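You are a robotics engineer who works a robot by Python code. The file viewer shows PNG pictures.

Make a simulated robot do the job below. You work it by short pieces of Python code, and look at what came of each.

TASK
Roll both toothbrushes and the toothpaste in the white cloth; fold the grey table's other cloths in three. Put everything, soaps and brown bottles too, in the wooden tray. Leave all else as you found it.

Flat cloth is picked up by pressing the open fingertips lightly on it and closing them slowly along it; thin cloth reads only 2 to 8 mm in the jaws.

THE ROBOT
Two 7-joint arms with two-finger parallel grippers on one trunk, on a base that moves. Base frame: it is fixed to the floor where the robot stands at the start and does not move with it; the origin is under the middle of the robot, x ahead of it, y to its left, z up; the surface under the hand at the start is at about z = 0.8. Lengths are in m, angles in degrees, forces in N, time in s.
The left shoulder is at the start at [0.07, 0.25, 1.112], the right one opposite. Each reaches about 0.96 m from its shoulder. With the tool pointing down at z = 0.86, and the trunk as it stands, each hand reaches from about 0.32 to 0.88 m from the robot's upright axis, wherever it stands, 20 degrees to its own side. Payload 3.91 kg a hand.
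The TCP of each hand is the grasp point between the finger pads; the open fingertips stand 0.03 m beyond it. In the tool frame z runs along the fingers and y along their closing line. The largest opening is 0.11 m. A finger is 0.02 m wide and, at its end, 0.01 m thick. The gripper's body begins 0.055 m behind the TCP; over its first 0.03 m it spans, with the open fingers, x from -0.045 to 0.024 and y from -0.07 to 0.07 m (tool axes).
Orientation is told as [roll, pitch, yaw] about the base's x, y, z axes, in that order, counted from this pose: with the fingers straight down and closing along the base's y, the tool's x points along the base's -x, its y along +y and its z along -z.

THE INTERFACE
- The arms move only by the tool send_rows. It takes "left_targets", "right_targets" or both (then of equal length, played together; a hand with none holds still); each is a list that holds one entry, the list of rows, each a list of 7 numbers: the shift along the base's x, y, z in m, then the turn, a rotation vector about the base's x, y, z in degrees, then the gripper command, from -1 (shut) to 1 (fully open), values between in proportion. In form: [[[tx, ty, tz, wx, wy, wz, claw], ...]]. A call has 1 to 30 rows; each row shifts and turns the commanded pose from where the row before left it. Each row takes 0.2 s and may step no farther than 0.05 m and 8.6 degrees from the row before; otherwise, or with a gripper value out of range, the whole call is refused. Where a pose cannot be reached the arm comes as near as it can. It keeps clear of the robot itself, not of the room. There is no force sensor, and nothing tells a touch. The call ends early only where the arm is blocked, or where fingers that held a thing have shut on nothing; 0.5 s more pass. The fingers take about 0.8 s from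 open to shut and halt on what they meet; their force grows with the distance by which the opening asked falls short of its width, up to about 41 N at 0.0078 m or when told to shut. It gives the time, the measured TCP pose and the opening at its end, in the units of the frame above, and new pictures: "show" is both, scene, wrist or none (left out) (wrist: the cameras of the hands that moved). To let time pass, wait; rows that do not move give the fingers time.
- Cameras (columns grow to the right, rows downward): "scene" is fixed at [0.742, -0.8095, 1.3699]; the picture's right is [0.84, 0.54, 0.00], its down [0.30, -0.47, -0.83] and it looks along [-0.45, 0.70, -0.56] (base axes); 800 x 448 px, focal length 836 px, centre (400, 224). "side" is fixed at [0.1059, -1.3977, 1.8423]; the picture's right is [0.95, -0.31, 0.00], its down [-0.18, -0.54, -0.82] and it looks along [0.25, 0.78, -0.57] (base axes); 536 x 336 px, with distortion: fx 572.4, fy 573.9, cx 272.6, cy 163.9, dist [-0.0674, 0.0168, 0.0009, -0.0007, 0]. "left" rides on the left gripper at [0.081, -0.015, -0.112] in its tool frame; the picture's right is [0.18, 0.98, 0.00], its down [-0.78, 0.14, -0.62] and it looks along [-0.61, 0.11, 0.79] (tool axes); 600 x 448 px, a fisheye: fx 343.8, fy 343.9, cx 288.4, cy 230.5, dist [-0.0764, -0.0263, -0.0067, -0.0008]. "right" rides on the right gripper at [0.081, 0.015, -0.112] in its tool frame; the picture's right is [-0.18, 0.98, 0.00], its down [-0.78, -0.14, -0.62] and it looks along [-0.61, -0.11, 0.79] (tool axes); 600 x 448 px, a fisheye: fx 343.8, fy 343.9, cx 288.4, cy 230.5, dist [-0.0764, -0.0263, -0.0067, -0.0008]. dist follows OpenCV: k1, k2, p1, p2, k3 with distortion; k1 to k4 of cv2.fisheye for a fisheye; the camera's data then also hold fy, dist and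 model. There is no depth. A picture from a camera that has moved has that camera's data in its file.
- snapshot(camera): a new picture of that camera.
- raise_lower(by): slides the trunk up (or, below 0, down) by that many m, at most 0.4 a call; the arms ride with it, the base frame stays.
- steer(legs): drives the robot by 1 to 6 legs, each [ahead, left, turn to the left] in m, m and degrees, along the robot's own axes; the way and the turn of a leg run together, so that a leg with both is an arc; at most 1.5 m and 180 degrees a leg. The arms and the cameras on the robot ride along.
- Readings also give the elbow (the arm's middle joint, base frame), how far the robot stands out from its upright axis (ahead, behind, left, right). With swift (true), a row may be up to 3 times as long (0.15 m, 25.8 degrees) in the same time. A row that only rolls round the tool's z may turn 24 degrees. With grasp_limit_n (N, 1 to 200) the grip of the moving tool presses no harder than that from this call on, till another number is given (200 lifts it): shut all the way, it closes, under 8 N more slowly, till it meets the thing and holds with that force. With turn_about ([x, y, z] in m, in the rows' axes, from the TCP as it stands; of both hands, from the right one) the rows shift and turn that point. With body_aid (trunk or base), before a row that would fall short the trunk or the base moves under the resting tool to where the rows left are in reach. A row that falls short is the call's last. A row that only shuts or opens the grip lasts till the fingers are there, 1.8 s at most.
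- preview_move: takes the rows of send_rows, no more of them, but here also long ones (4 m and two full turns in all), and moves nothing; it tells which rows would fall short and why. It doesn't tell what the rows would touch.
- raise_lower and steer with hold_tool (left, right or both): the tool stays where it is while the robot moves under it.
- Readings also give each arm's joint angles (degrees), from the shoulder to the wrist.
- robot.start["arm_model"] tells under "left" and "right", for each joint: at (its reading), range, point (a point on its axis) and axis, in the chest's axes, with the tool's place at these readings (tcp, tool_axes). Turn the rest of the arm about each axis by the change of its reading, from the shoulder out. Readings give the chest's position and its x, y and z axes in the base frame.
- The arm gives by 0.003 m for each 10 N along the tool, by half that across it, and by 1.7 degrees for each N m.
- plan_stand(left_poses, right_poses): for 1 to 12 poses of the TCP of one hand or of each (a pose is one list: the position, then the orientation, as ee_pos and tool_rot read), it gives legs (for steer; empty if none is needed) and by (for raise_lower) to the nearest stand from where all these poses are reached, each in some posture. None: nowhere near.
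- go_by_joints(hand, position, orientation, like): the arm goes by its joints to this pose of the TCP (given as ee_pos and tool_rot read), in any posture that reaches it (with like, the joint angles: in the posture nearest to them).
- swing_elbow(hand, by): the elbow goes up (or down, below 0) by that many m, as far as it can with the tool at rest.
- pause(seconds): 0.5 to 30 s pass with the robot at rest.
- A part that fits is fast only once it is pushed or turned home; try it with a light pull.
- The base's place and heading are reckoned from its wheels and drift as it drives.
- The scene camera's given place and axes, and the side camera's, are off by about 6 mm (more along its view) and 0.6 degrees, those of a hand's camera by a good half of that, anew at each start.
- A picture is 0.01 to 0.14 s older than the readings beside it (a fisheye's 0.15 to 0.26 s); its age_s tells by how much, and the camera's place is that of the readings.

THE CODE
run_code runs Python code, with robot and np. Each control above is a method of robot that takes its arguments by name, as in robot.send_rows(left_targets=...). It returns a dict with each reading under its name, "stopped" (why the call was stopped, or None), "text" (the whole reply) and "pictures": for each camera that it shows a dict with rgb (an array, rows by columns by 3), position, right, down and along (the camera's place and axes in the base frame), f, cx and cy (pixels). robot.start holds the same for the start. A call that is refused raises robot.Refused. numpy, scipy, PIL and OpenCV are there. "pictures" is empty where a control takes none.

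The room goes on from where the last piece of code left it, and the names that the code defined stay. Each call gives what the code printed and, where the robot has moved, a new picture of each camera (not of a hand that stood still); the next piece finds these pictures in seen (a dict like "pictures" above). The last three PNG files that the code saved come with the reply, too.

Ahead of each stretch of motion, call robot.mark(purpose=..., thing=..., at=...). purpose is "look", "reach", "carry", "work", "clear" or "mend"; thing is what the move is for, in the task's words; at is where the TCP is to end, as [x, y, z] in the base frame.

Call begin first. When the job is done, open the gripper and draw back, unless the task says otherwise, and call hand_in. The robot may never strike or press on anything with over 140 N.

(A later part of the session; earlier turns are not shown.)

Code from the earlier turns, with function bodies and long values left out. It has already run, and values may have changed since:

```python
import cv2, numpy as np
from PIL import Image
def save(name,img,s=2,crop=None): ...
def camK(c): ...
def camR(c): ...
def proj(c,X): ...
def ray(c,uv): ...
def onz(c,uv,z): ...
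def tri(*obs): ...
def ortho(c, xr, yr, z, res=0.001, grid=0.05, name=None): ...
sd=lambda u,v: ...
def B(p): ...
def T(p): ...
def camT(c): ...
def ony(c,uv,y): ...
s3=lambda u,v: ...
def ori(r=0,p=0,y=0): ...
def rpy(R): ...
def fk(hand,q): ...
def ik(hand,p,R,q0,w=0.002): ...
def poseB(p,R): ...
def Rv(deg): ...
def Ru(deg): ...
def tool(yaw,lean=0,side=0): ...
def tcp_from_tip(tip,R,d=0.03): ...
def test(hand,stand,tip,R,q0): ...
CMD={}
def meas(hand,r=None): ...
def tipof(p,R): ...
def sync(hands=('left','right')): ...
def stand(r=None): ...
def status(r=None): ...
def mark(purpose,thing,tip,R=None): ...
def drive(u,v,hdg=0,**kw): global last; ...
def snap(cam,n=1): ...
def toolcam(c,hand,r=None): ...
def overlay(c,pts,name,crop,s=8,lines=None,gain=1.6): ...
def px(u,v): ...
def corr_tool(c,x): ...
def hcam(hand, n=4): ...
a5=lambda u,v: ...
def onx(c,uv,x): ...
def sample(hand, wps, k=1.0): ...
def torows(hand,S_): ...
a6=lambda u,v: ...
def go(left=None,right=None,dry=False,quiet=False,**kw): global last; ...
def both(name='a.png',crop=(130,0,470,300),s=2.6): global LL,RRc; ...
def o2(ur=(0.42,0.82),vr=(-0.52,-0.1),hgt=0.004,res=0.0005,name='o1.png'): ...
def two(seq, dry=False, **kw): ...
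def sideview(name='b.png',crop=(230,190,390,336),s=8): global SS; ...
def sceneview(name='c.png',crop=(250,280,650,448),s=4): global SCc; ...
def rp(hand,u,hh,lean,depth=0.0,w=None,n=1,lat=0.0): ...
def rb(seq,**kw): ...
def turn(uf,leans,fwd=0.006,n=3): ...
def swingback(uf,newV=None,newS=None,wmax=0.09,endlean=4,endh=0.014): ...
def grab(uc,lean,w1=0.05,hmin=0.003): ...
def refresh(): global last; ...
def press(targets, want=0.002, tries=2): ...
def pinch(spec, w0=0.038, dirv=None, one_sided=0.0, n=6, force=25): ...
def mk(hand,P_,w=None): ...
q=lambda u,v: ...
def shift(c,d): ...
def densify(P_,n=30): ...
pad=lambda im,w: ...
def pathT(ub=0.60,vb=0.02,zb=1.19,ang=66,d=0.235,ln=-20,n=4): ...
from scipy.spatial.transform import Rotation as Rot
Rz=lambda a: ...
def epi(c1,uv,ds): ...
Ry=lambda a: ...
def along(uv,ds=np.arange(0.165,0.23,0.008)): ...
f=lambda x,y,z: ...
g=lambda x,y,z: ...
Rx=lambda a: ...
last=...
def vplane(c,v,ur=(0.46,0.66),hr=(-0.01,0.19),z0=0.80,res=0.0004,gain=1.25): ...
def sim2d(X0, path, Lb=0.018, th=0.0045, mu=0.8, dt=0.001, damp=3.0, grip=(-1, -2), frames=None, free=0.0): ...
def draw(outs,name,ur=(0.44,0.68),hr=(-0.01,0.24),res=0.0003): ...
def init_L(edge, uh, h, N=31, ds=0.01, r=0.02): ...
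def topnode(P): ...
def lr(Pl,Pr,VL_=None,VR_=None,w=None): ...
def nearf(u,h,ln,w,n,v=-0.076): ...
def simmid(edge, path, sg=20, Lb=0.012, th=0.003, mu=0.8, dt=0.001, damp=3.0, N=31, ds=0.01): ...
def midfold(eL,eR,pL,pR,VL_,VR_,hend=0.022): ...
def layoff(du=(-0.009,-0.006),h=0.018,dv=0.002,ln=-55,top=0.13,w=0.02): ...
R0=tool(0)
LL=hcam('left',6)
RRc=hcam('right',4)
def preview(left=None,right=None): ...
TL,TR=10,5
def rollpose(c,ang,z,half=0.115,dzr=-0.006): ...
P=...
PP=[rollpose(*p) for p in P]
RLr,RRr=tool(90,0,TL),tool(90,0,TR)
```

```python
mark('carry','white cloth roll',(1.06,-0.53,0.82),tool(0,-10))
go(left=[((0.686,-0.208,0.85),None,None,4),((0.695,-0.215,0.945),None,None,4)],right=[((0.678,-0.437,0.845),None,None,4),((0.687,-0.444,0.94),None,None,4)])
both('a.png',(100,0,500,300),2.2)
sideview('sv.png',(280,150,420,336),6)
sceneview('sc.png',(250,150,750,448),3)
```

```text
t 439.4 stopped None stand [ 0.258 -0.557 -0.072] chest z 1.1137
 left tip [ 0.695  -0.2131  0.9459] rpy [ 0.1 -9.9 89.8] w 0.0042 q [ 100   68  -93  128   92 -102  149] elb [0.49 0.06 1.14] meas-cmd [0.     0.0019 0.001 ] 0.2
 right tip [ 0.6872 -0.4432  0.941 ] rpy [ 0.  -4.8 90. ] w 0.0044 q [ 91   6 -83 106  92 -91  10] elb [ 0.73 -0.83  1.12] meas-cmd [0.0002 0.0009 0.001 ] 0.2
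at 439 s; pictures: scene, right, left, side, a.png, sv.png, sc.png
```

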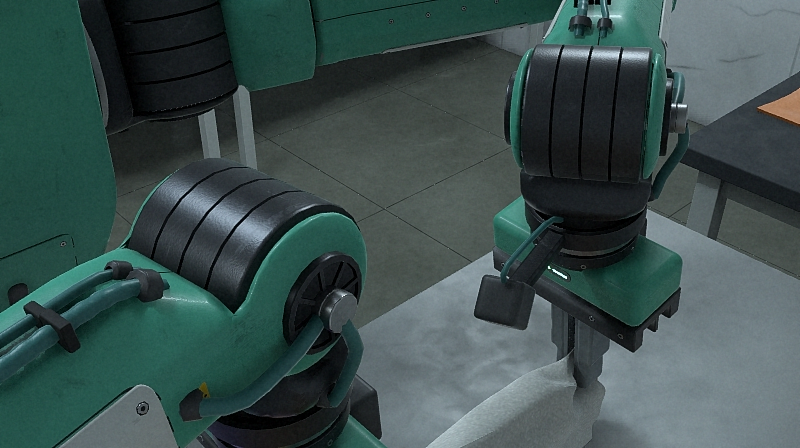

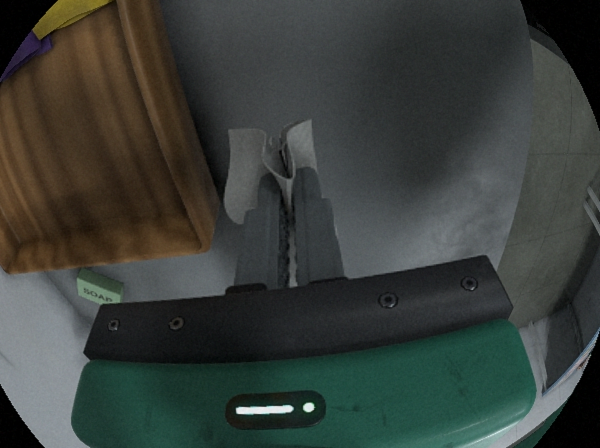

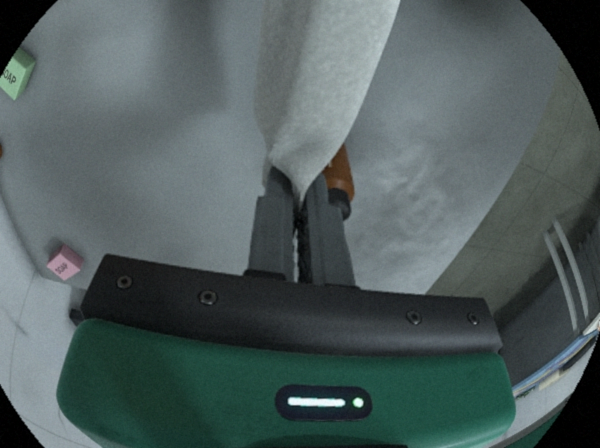

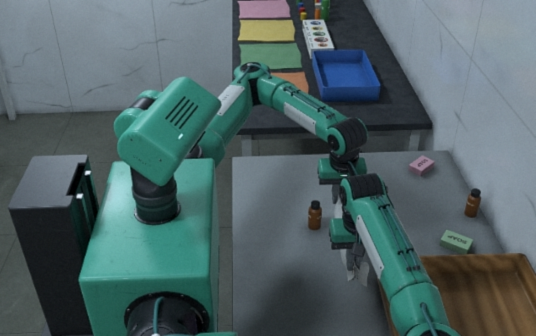

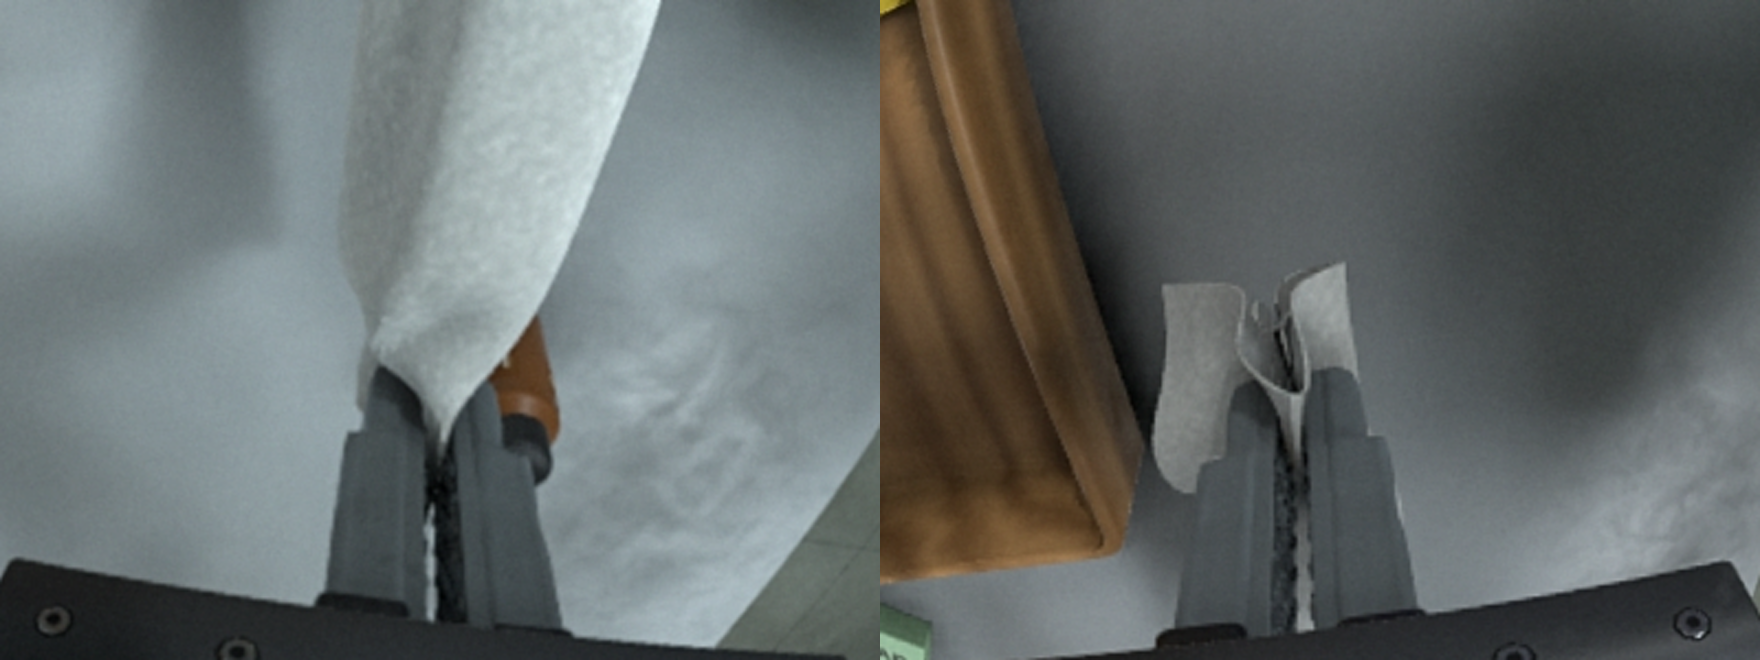

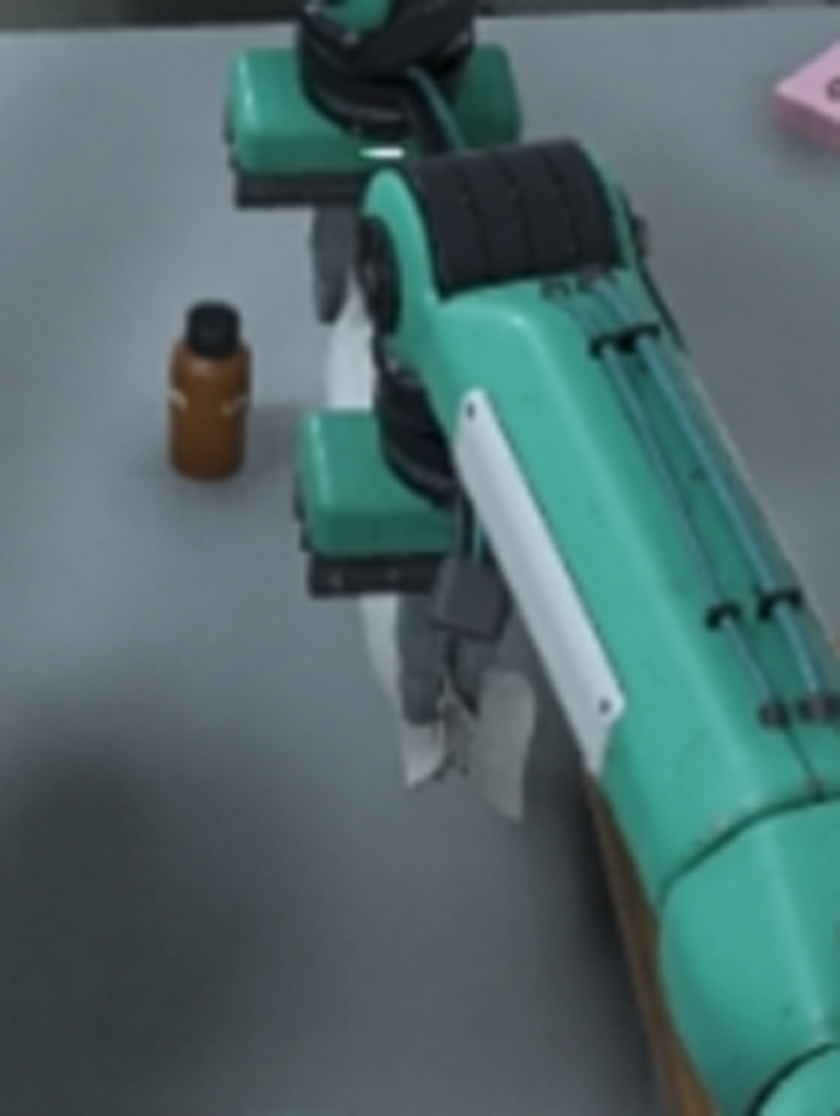

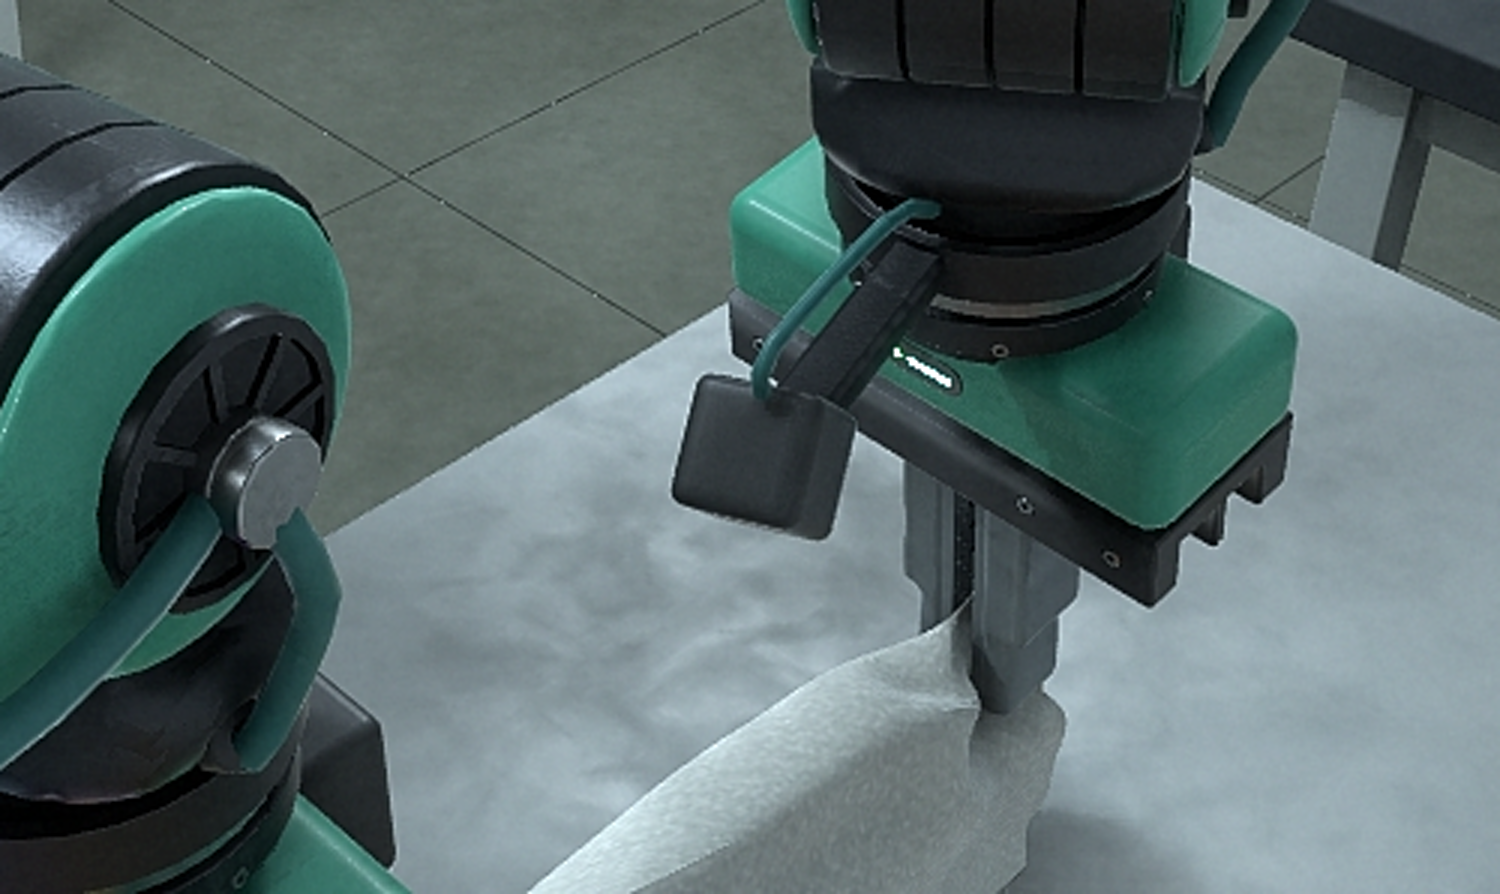

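```python
def rp(c,ang,z,half=0.1135):
    a=np.radians(ang);d=np.array([-np.sin(a),np.cos(a),0])*half
    c=np.array([c[0],c[1],z])
    return (c+d+[0.0035,0,0.0035],Rz(ang)@tool(90,0,TL)),(c-d+[-0.0035,0,-0.0035],Rz(ang)@tool(90,0,TR))
P=[((0.715,-0.335),-10,0.978,3),((0.775,-0.36),-35,0.985,4),((0.865,-0.39),-65,0.985,4),((0.94,-0.41),-88,0.965,4),((0.948,-0.42),-90,0.895,4)]
PP=[rp(*p[:3]) for p in P]
L=[(a[0],a[1],None,p[3]) for (a,b),p in zip(PP,P)];Rr=[(b[0],b[1],None,p[3]) for (a,b),p in zip(PP,P)]
SL,SR=sample('left',L),sample('right',Rr)
print([round(float(np.linalg.norm(tipof(*a[:2])-tipof(*b[:2])-[0.007,0,0.007])),3) for a,b in zip(SL,SR)])
fin=rp((0.948,-0.535),-90,0.818)
r=go(left=L+[(fin[0][0],None,None,5)],right=Rr+[(fin[1][0],None,None,5)],dry=True)
if 'every row' in r['text']:
    go(left=L,right=Rr)
    both('a.png',(0,0,600,330),1.5)
    sideview('sv.png',(360,190,536,336),6)
```

```text
[0.228, 0.227, 0.227, 0.226, 0.225, 0.225, 0.227, 0.227, 0.226, 0.226, 0.227, 0.227, 0.226, 0.227, 0.227, 0.227, 0.227, 0.227, 0.227]
24 rows: every row is in reach
t 443.9 stopped None stand [ 0.258 -0.557 -0.072] chest z 1.1081
 left tip [ 1.0653 -0.4189  0.8993] rpy [ -0.1 -10.1   0.2] w 0.0039 q [ 92  16 -93  54  87 -81  38] elb [ 0.71 -0.21  1.12] meas-cmd [0.0002 0.0011 0.0008] 0.3
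 right tip [ 0.831  -0.4204  0.8928] rpy [ 0.  -4.9  0.2] w 0.0044 q [ 91   0 -91  80  86 -89  80] elb [ 0.73 -0.78  1.12] meas-cmd [ 0.     -0.0004  0.0013] 0.2
at 447 s; pictures: scene, right, left, side, a.png, sv.png
```

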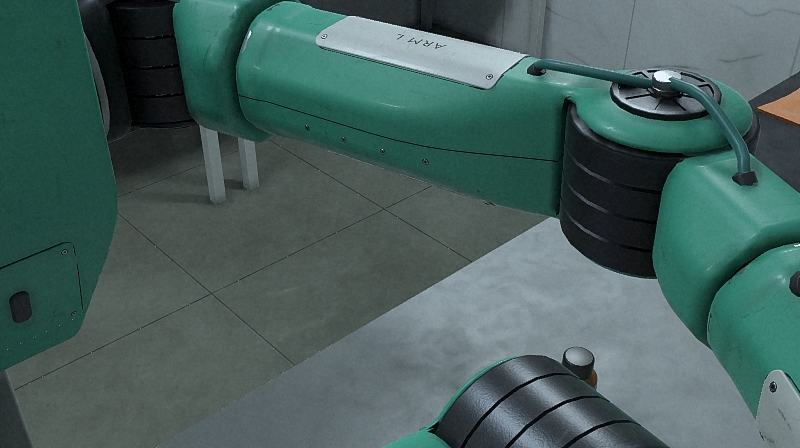

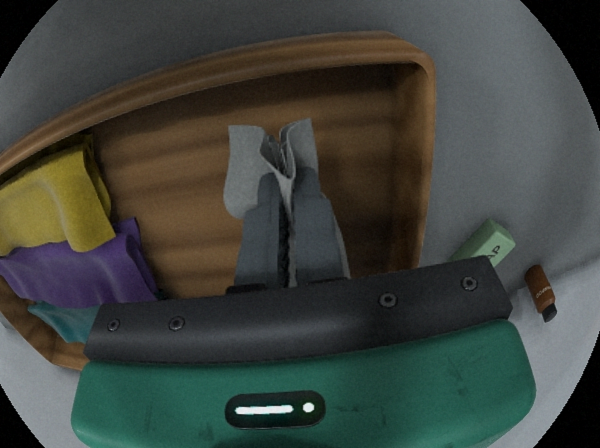

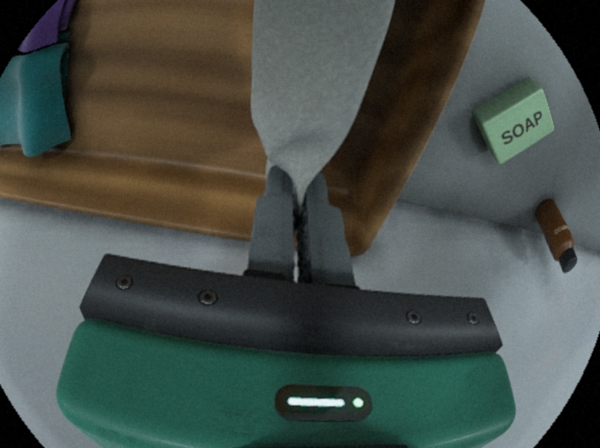

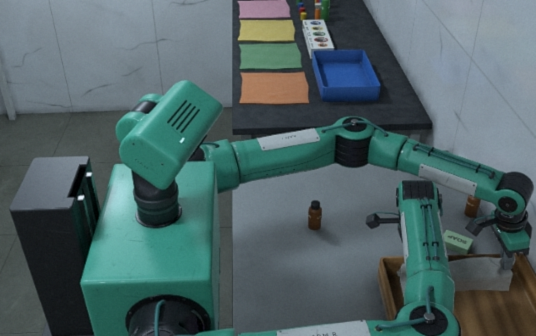

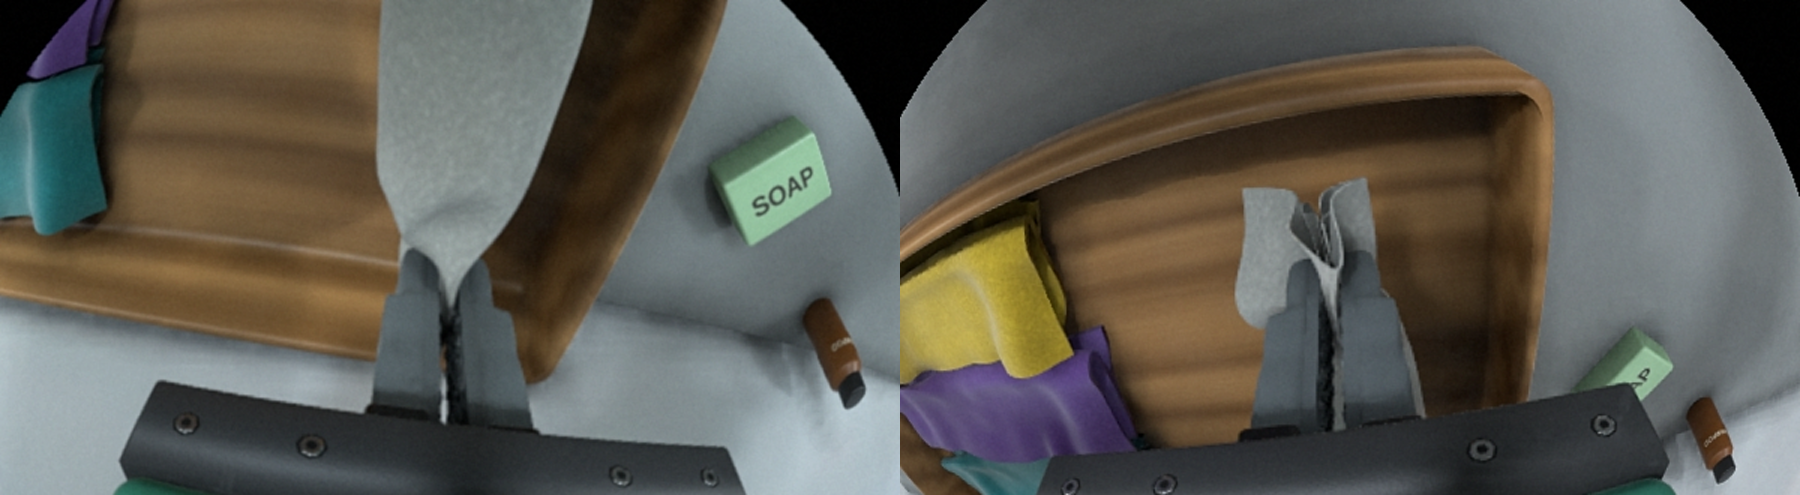

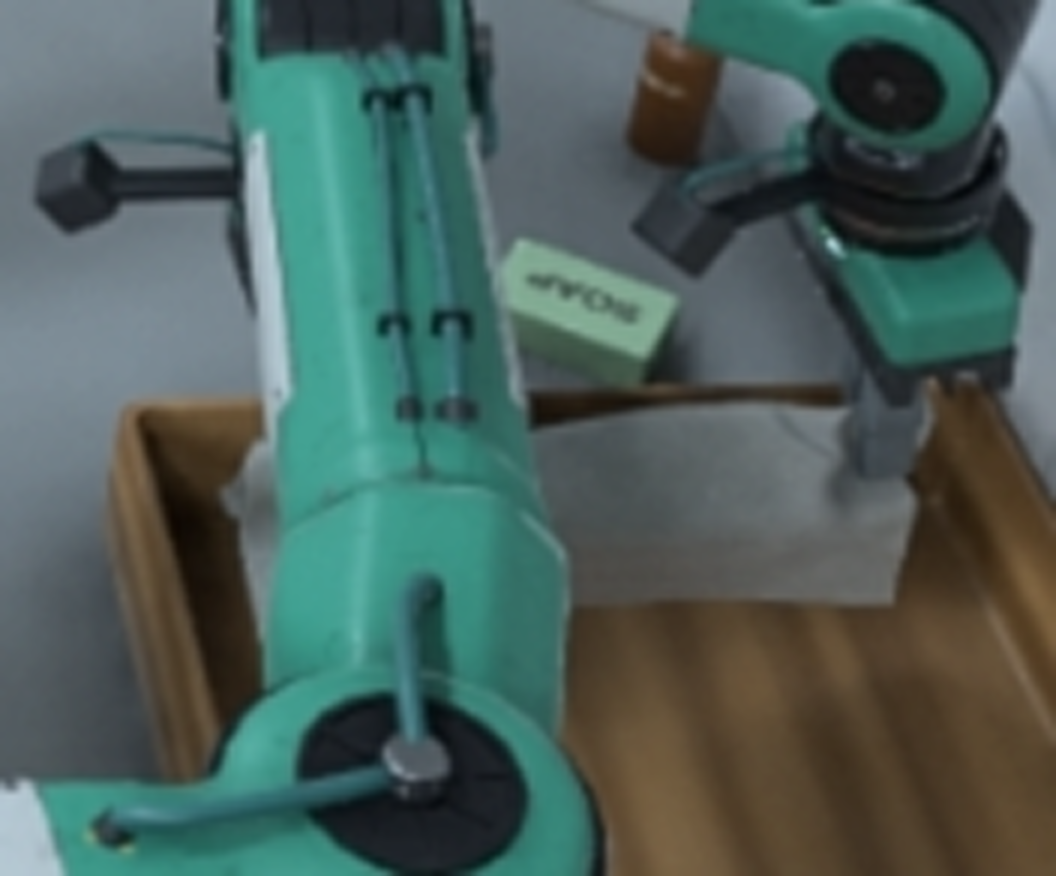

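```python
L=[((1.065,-0.428,0.872),None,None,2),((1.065,-0.452,0.850),None,None,3),((1.065,-0.50,0.836),None,None,4),((1.065,-0.533,0.8235),None,None,4)]
Rr=[((0.832,-0.424,0.860),None,None,2),((0.832,-0.447,0.836),None,None,3),((0.832,-0.50,0.825),None,None,4),((0.832,-0.535,0.8135),None,None,4)]
go(left=L,right=Rr)
both('a.png',(100,0,500,300),2.2)
sideview('sv.png',(360,190,536,336),6)
```

```text
t 452.6 stopped None stand [ 0.258 -0.557 -0.072] chest z 1.1123
 left tip [ 1.0653 -0.5326  0.8249] rpy [  0.  -10.1   0.2] w 0.0042 q [ 86   2 -94  41  83 -76  41] elb [ 0.72 -0.32  1.08] meas-cmd [0.0003 0.0004 0.0014] 0.2
 right tip [ 0.8311 -0.5344  0.8166] rpy [ 0.3 -5.1  0.1] w 0.0044 q [ 86  15 -96  94  81 -82  79] elb [ 0.72 -0.89  1.09] meas-cmd [-0.0009  0.0004  0.0031] 0.4
at 453 s; pictures: scene, right, left, side, a.png, sv.png
```

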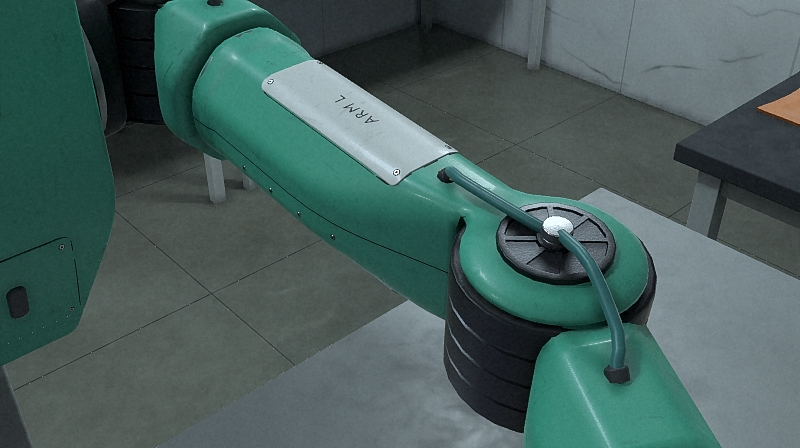

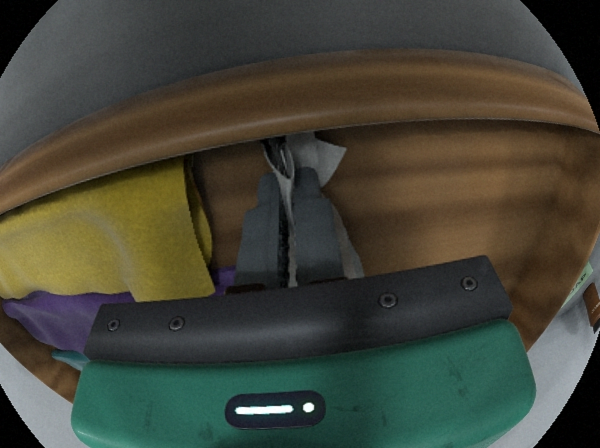

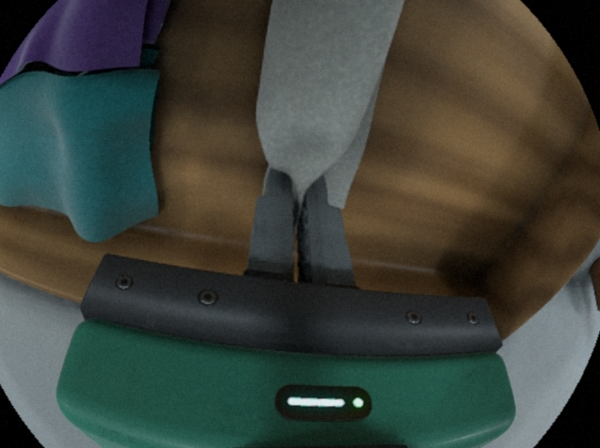

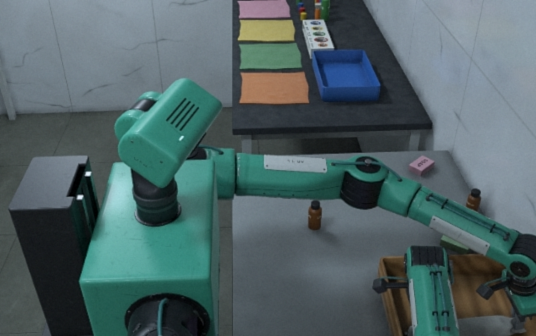

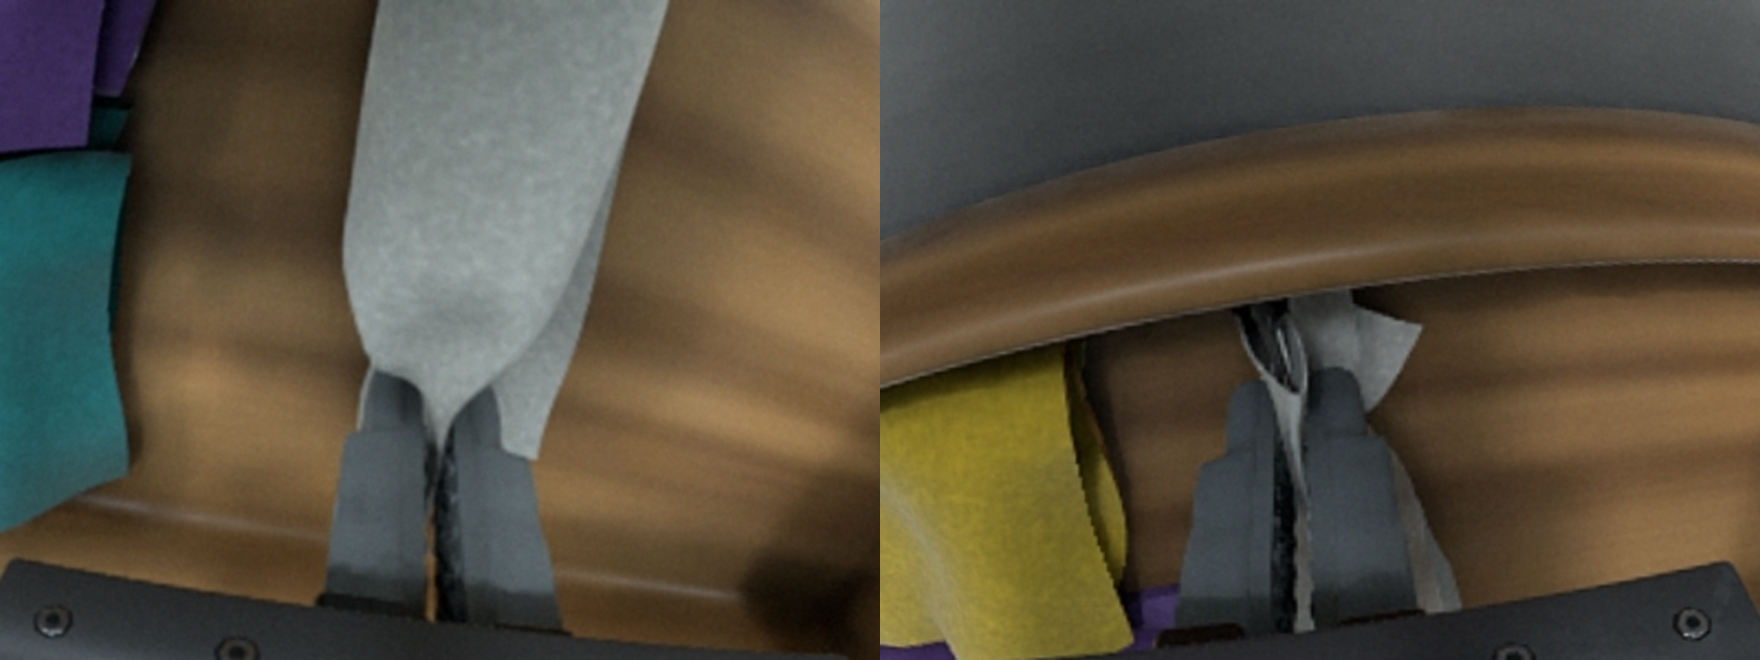

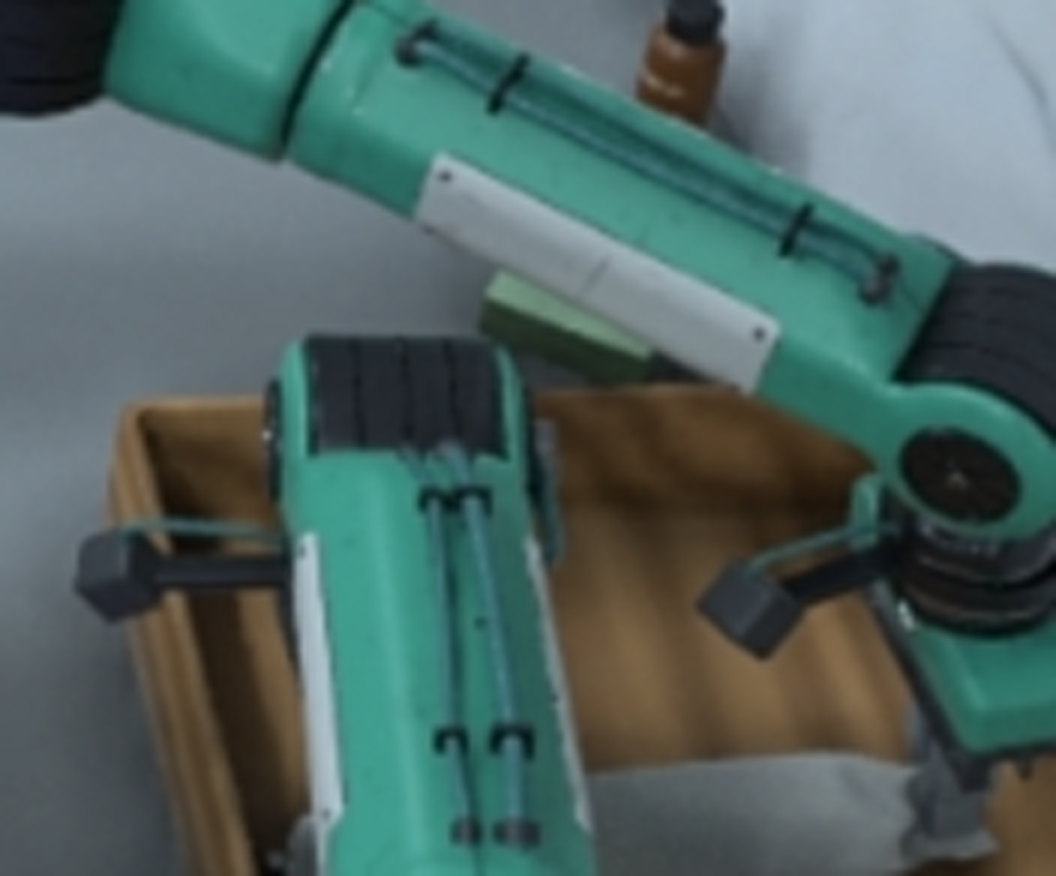

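```python
mark('clear','white cloth roll',(1.03,-0.50,0.93),tool(0,-10))
go(left=[((1.065,-0.533,0.8275),None,0.008,1),((1.065,-0.533,0.830),None,0.05,4),((1.06,-0.533,0.87),None,0.056,3),((1.03,-0.52,0.94),None,0.06,3)],
   right=[((0.832,-0.535,0.8195),None,0.008,1),((0.832,-0.535,0.822),None,0.05,4),((0.83,-0.535,0.865),None,0.056,3),((0.80,-0.56,0.94),None,0.06,3)])
both('a.png',(0,0,600,330),1.5)
a=ortho(LL,(0.76,1.16),(-0.70,-0.30),0.835,res=0.0005);b=ortho(RRc,(0.76,1.16),(-0.70,-0.30),0.827,res=0.0005)
Image.fromarray(np.hstack([a,b])).save('o1.png')
```

```text
t 456.8 stopped None stand [ 0.258 -0.557 -0.072] chest z 1.1104
 left tip [ 1.0296 -0.5193  0.9404] rpy [ 0.1 -9.8  0.1] w 0.0601 q [ 95   9 -92  57  87 -85  48] elb [ 0.72 -0.26  1.15] meas-cmd [-0.0003  0.0007  0.0005] 0.3
 right tip [ 0.8009 -0.5591  0.9409] rpy [ 0.3 -5.   0.1] w 0.0606 q [ 96  20 -90 102  91 -90  82] elb [ 0.71 -0.92  1.15] meas-cmd [0.0009 0.0008 0.0009] 0.3
at 457 s; pictures: scene, right, left, side, a.png, o1.png
```

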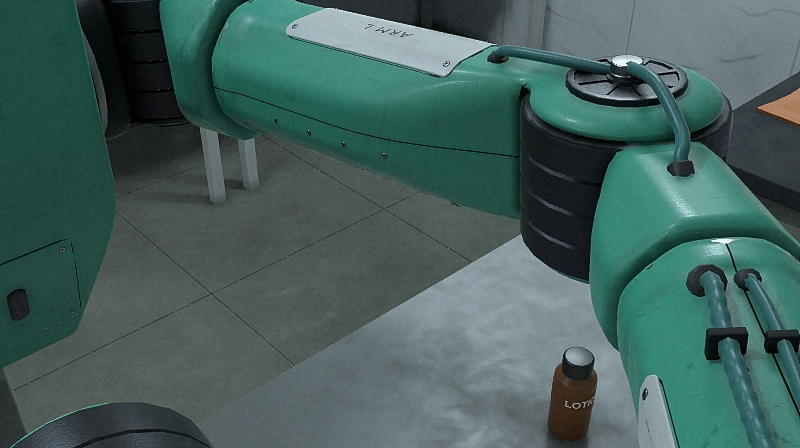

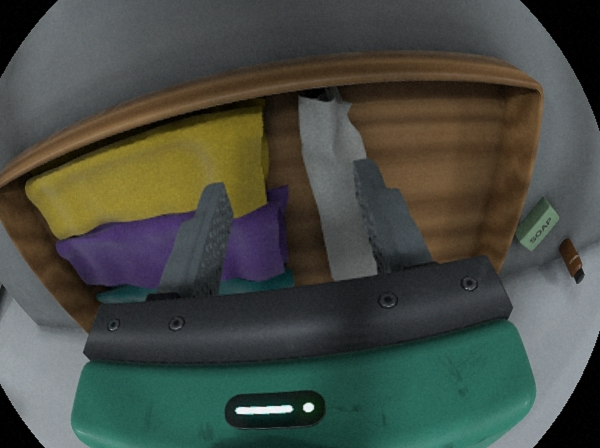

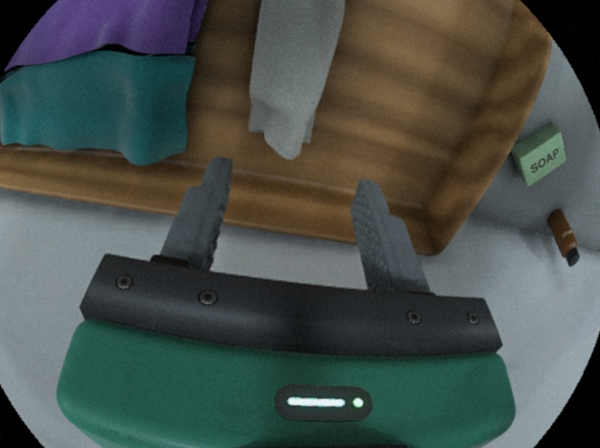

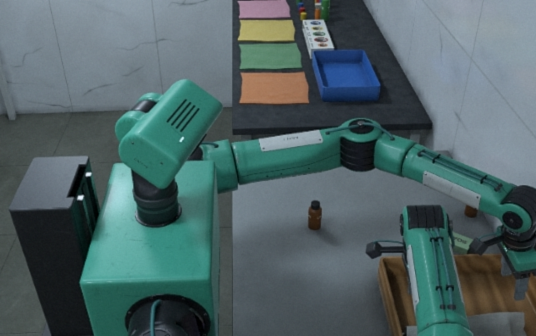

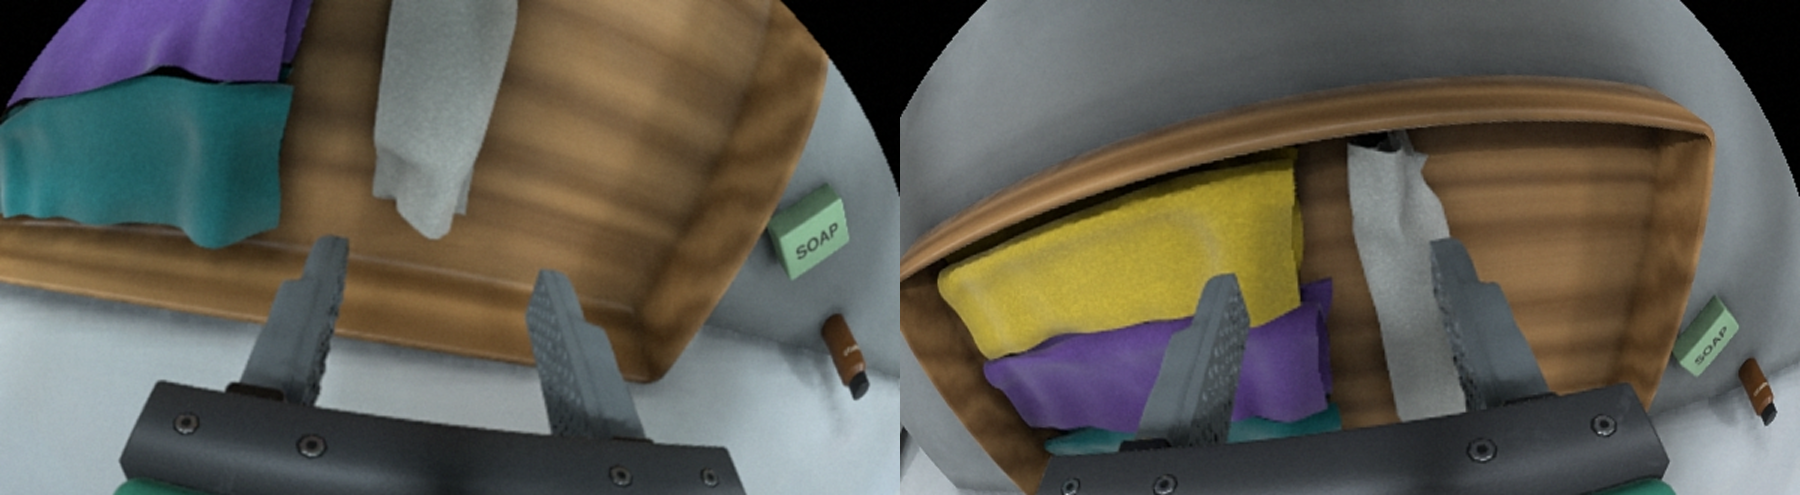

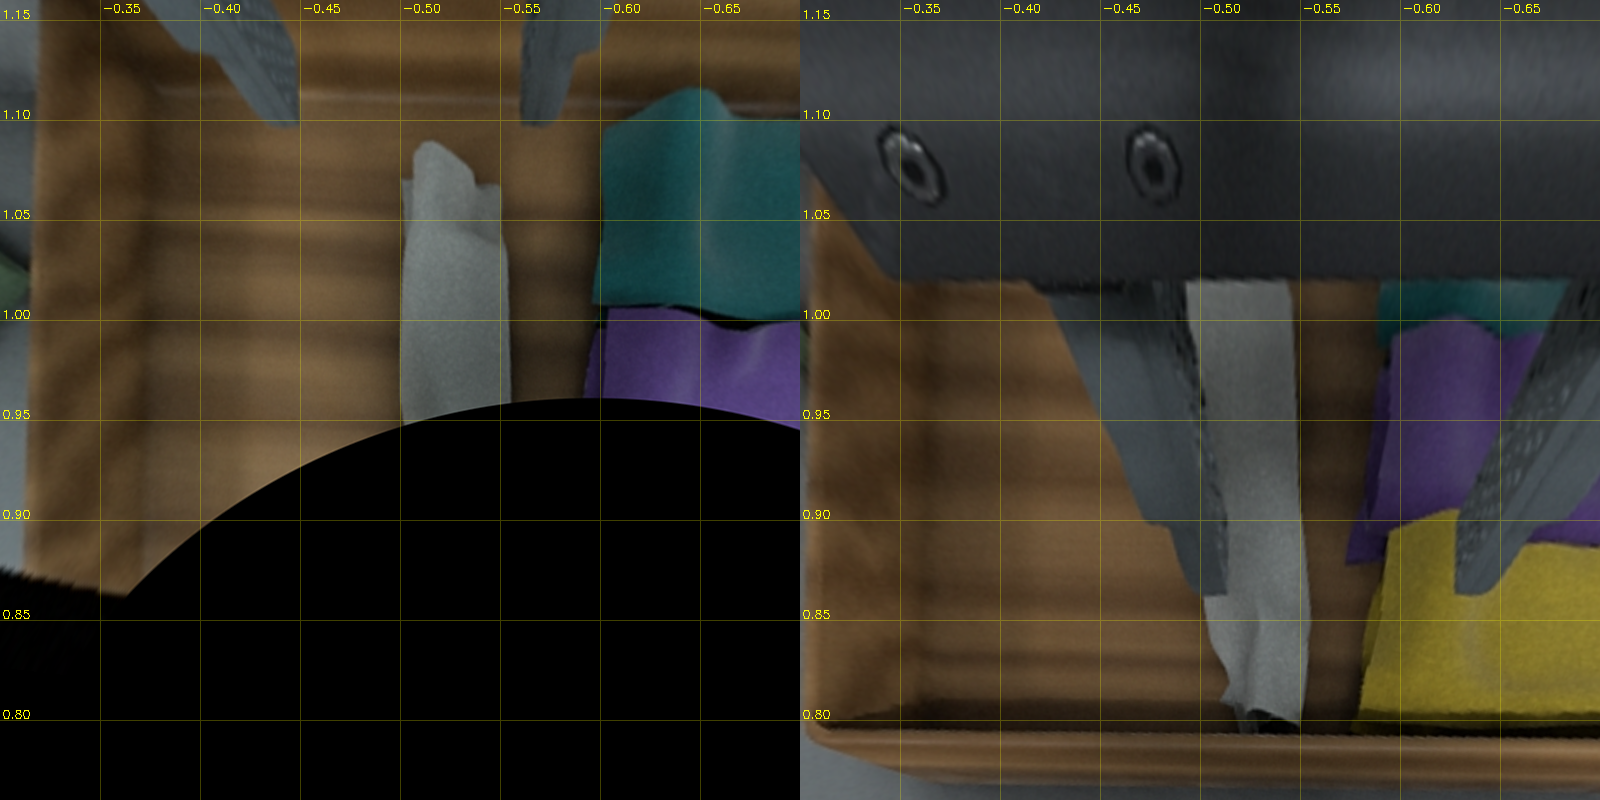

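```python
Rg=tool(-34,-3)
L=[((1.02,-0.38,0.945),tool(-18,-6),0.07,4),((1.012,-0.237,0.885),Rg,0.078,5)]
Rr=[((0.66,-0.78,0.98),R0,0.07,9)]
r=go(left=L+[((1.012,-0.237,0.81),None,None,3)],right=Rr,dry=True)
if 'every row' in r['text']:
    mark('reach','green soap',(1.012,-0.237,0.812),Rg)
    go(left=L,right=Rr)
    LL=hcam('left',4)
    a=ortho(LL,(0.92,1.14),(-0.35,-0.05),0.8045+0.026,res=0.0003,grid=0.02)
    Image.fromarray(a).save('o1.png')
    print(LL['position'])
```

```text
12 rows: every row is in reach
t 459.2 stopped None stand [ 0.258 -0.557 -0.072] chest z 1.1084
 left tip [ 1.0112 -0.2362  0.8845] rpy [  1.5  -2.4 -34.1] w 0.0790 q [ 91  37 -93  64  90 -86  -7] elb [ 0.66 -0.08  1.12] meas-cmd [-0.0007  0.0008 -0.0005] 0.2
 right tip [ 0.6608 -0.7795  0.9812] rpy [0.  0.  0.2] w 0.0694 q [100  57 -83 133 104 -97  77] elb [ 0.56 -1.13  1.15] meas-cmd [0.0008 0.0005 0.0012] 0.2
[ 0.92759076 -0.20441042  1.02119426]
at 459 s; pictures: scene, right, left, side, o1.png
```

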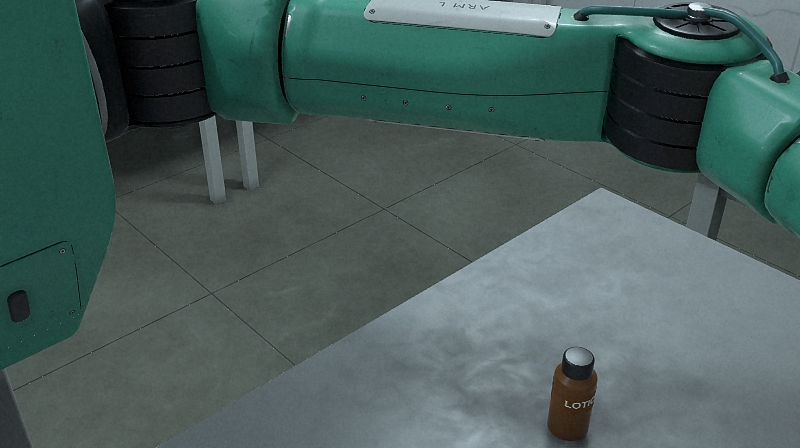

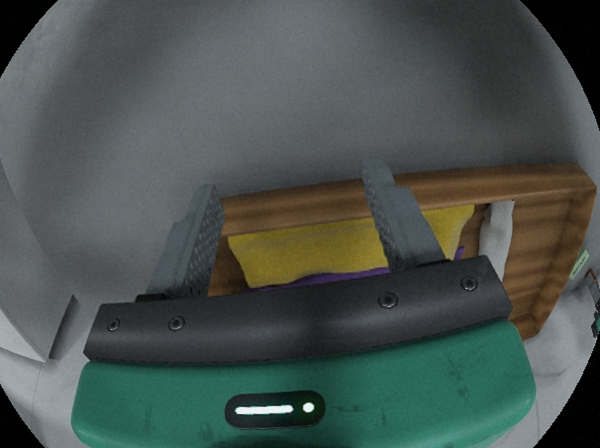

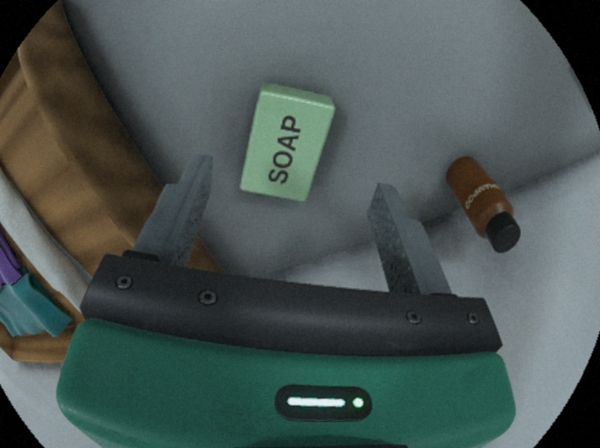

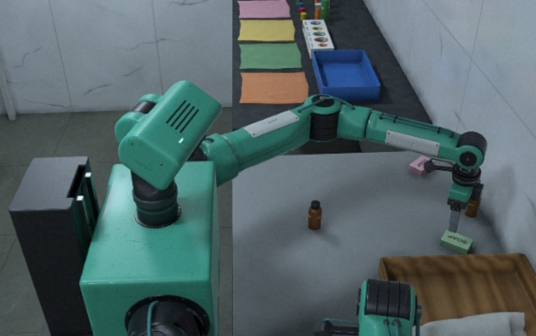

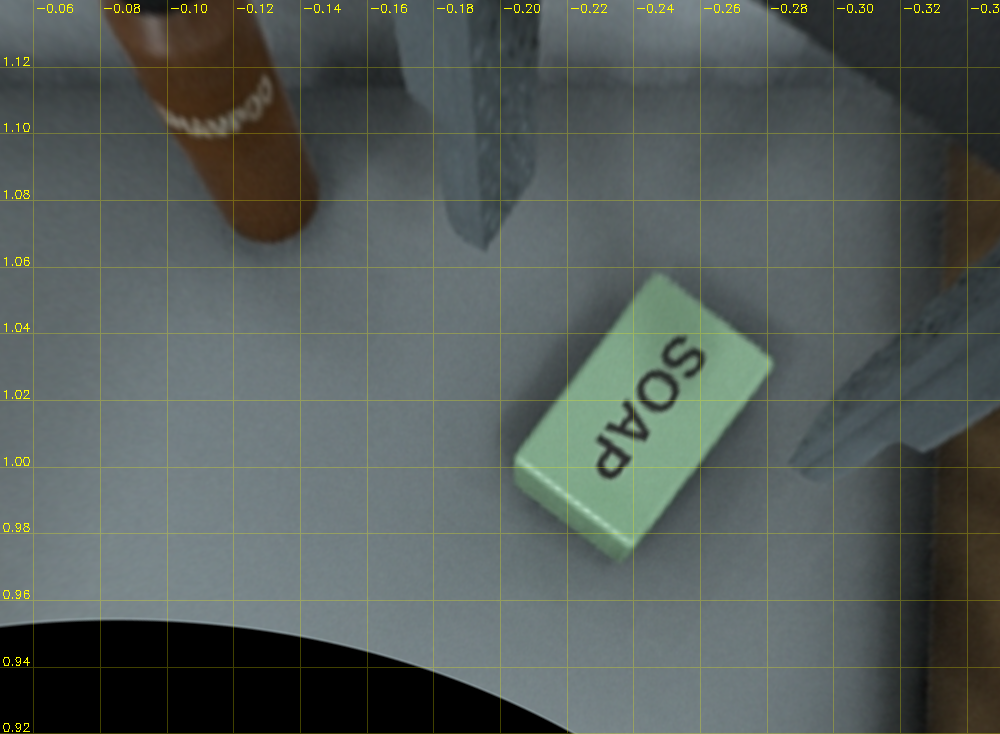

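```python
Rg=tool(-37.4,-2)
mark('reach','green soap',(1.017,-0.243,0.8125),Rg)
go(left=[((1.017,-0.243,0.84),Rg,0.072,3),((1.017,-0.243,0.8125),None,0.066,2),(None,None,0.03,3),(None,None,0.0,2)],grasp_limit_n=12)
w=last['left_opening'] if 'left_opening' in last else None
print([k for k in last.keys()])
LL=hcam('left',2)
```

```text
t 462.8 stopped None stand [ 0.258 -0.557 -0.072] chest z 1.1118
 left tip [ 1.0163 -0.2423  0.8133] rpy [  1.   -1.4 -37.5] w 0.0476 q [ 85  34 -93  60  89 -81 -12] elb [ 0.67 -0.1   1.08] meas-cmd [-0.0005  0.0007  0.0008] 0.3
 right tip [ 0.6606 -0.7795  0.9813] rpy [0.  0.  0.1] w 0.0694 q [ 99  57 -83 133 104 -97  77] elb [ 0.56 -1.13  1.15] meas-cmd [0.0006 0.0005 0.0013] 0.1
['stopped', 'text', 't', 'left_ee_pos', 'left_tool_rot', 'left_width', 'left_joint angles', 'left_elbow', 'right_ee_pos', 'right_tool_rot', 'right_width', 'right_joint angles', 'right_elbow', "left joints allow a turn about the tool's z of", 'trunk travel left (down, up)', 'robot x, y, heading', 'stands out', 'chest position', 'chest axes', 'pictures']
at 463 s; pictures: scene, left, side
```

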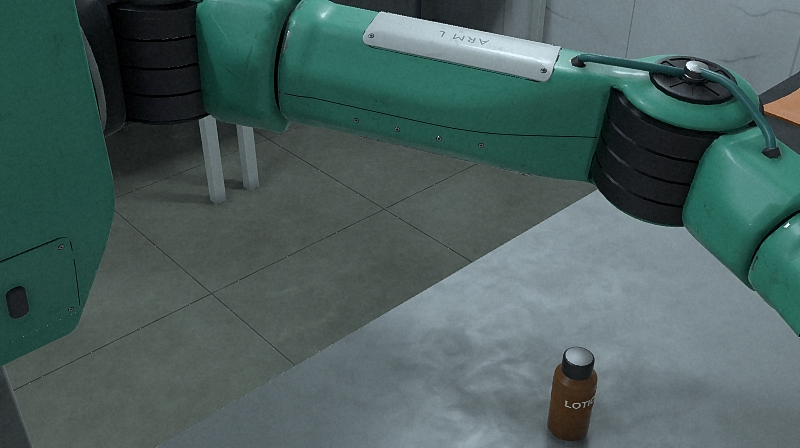

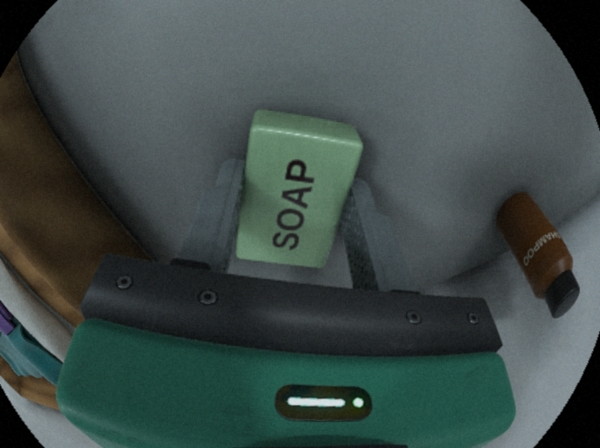

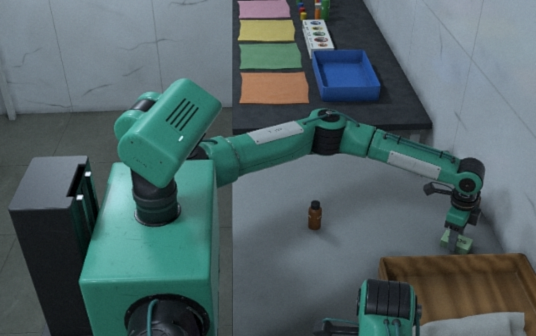

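```python
Rp=Rz(36)@Rg
mark('carry','green soap',(0.846,-0.425,0.816),Rp)
go(left=[((1.008,-0.25,0.875),None,None,3),((0.95,-0.32,0.925),Rz(16)@Rg,None,3),((0.86,-0.415,0.895),Rp,None,4),((0.846,-0.425,0.835),None,None,3),((0.846,-0.425,0.816),None,None,2)])
LL=hcam('left',2)
```

```text
t 466.2 stopped None stand [ 0.258 -0.557 -0.072] chest z 1.1095
 left tip [ 0.8456 -0.4248  0.8178] rpy [ 1.1 -1.5 -1.5] w 0.0476 q [ 88  34 -97  99  85 -82  65] elb [ 0.67 -0.1   1.09] meas-cmd [-0.0003  0.0003  0.0018] 0.2
 right tip [ 0.6607 -0.7798  0.9814] rpy [0.  0.  0.1] w 0.0694 q [100  57 -83 133 104 -97  77] elb [ 0.56 -1.13  1.15] meas-cmd [0.0007 0.0002 0.0014] 0.1
at 466 s; pictures: scene, left, side
```

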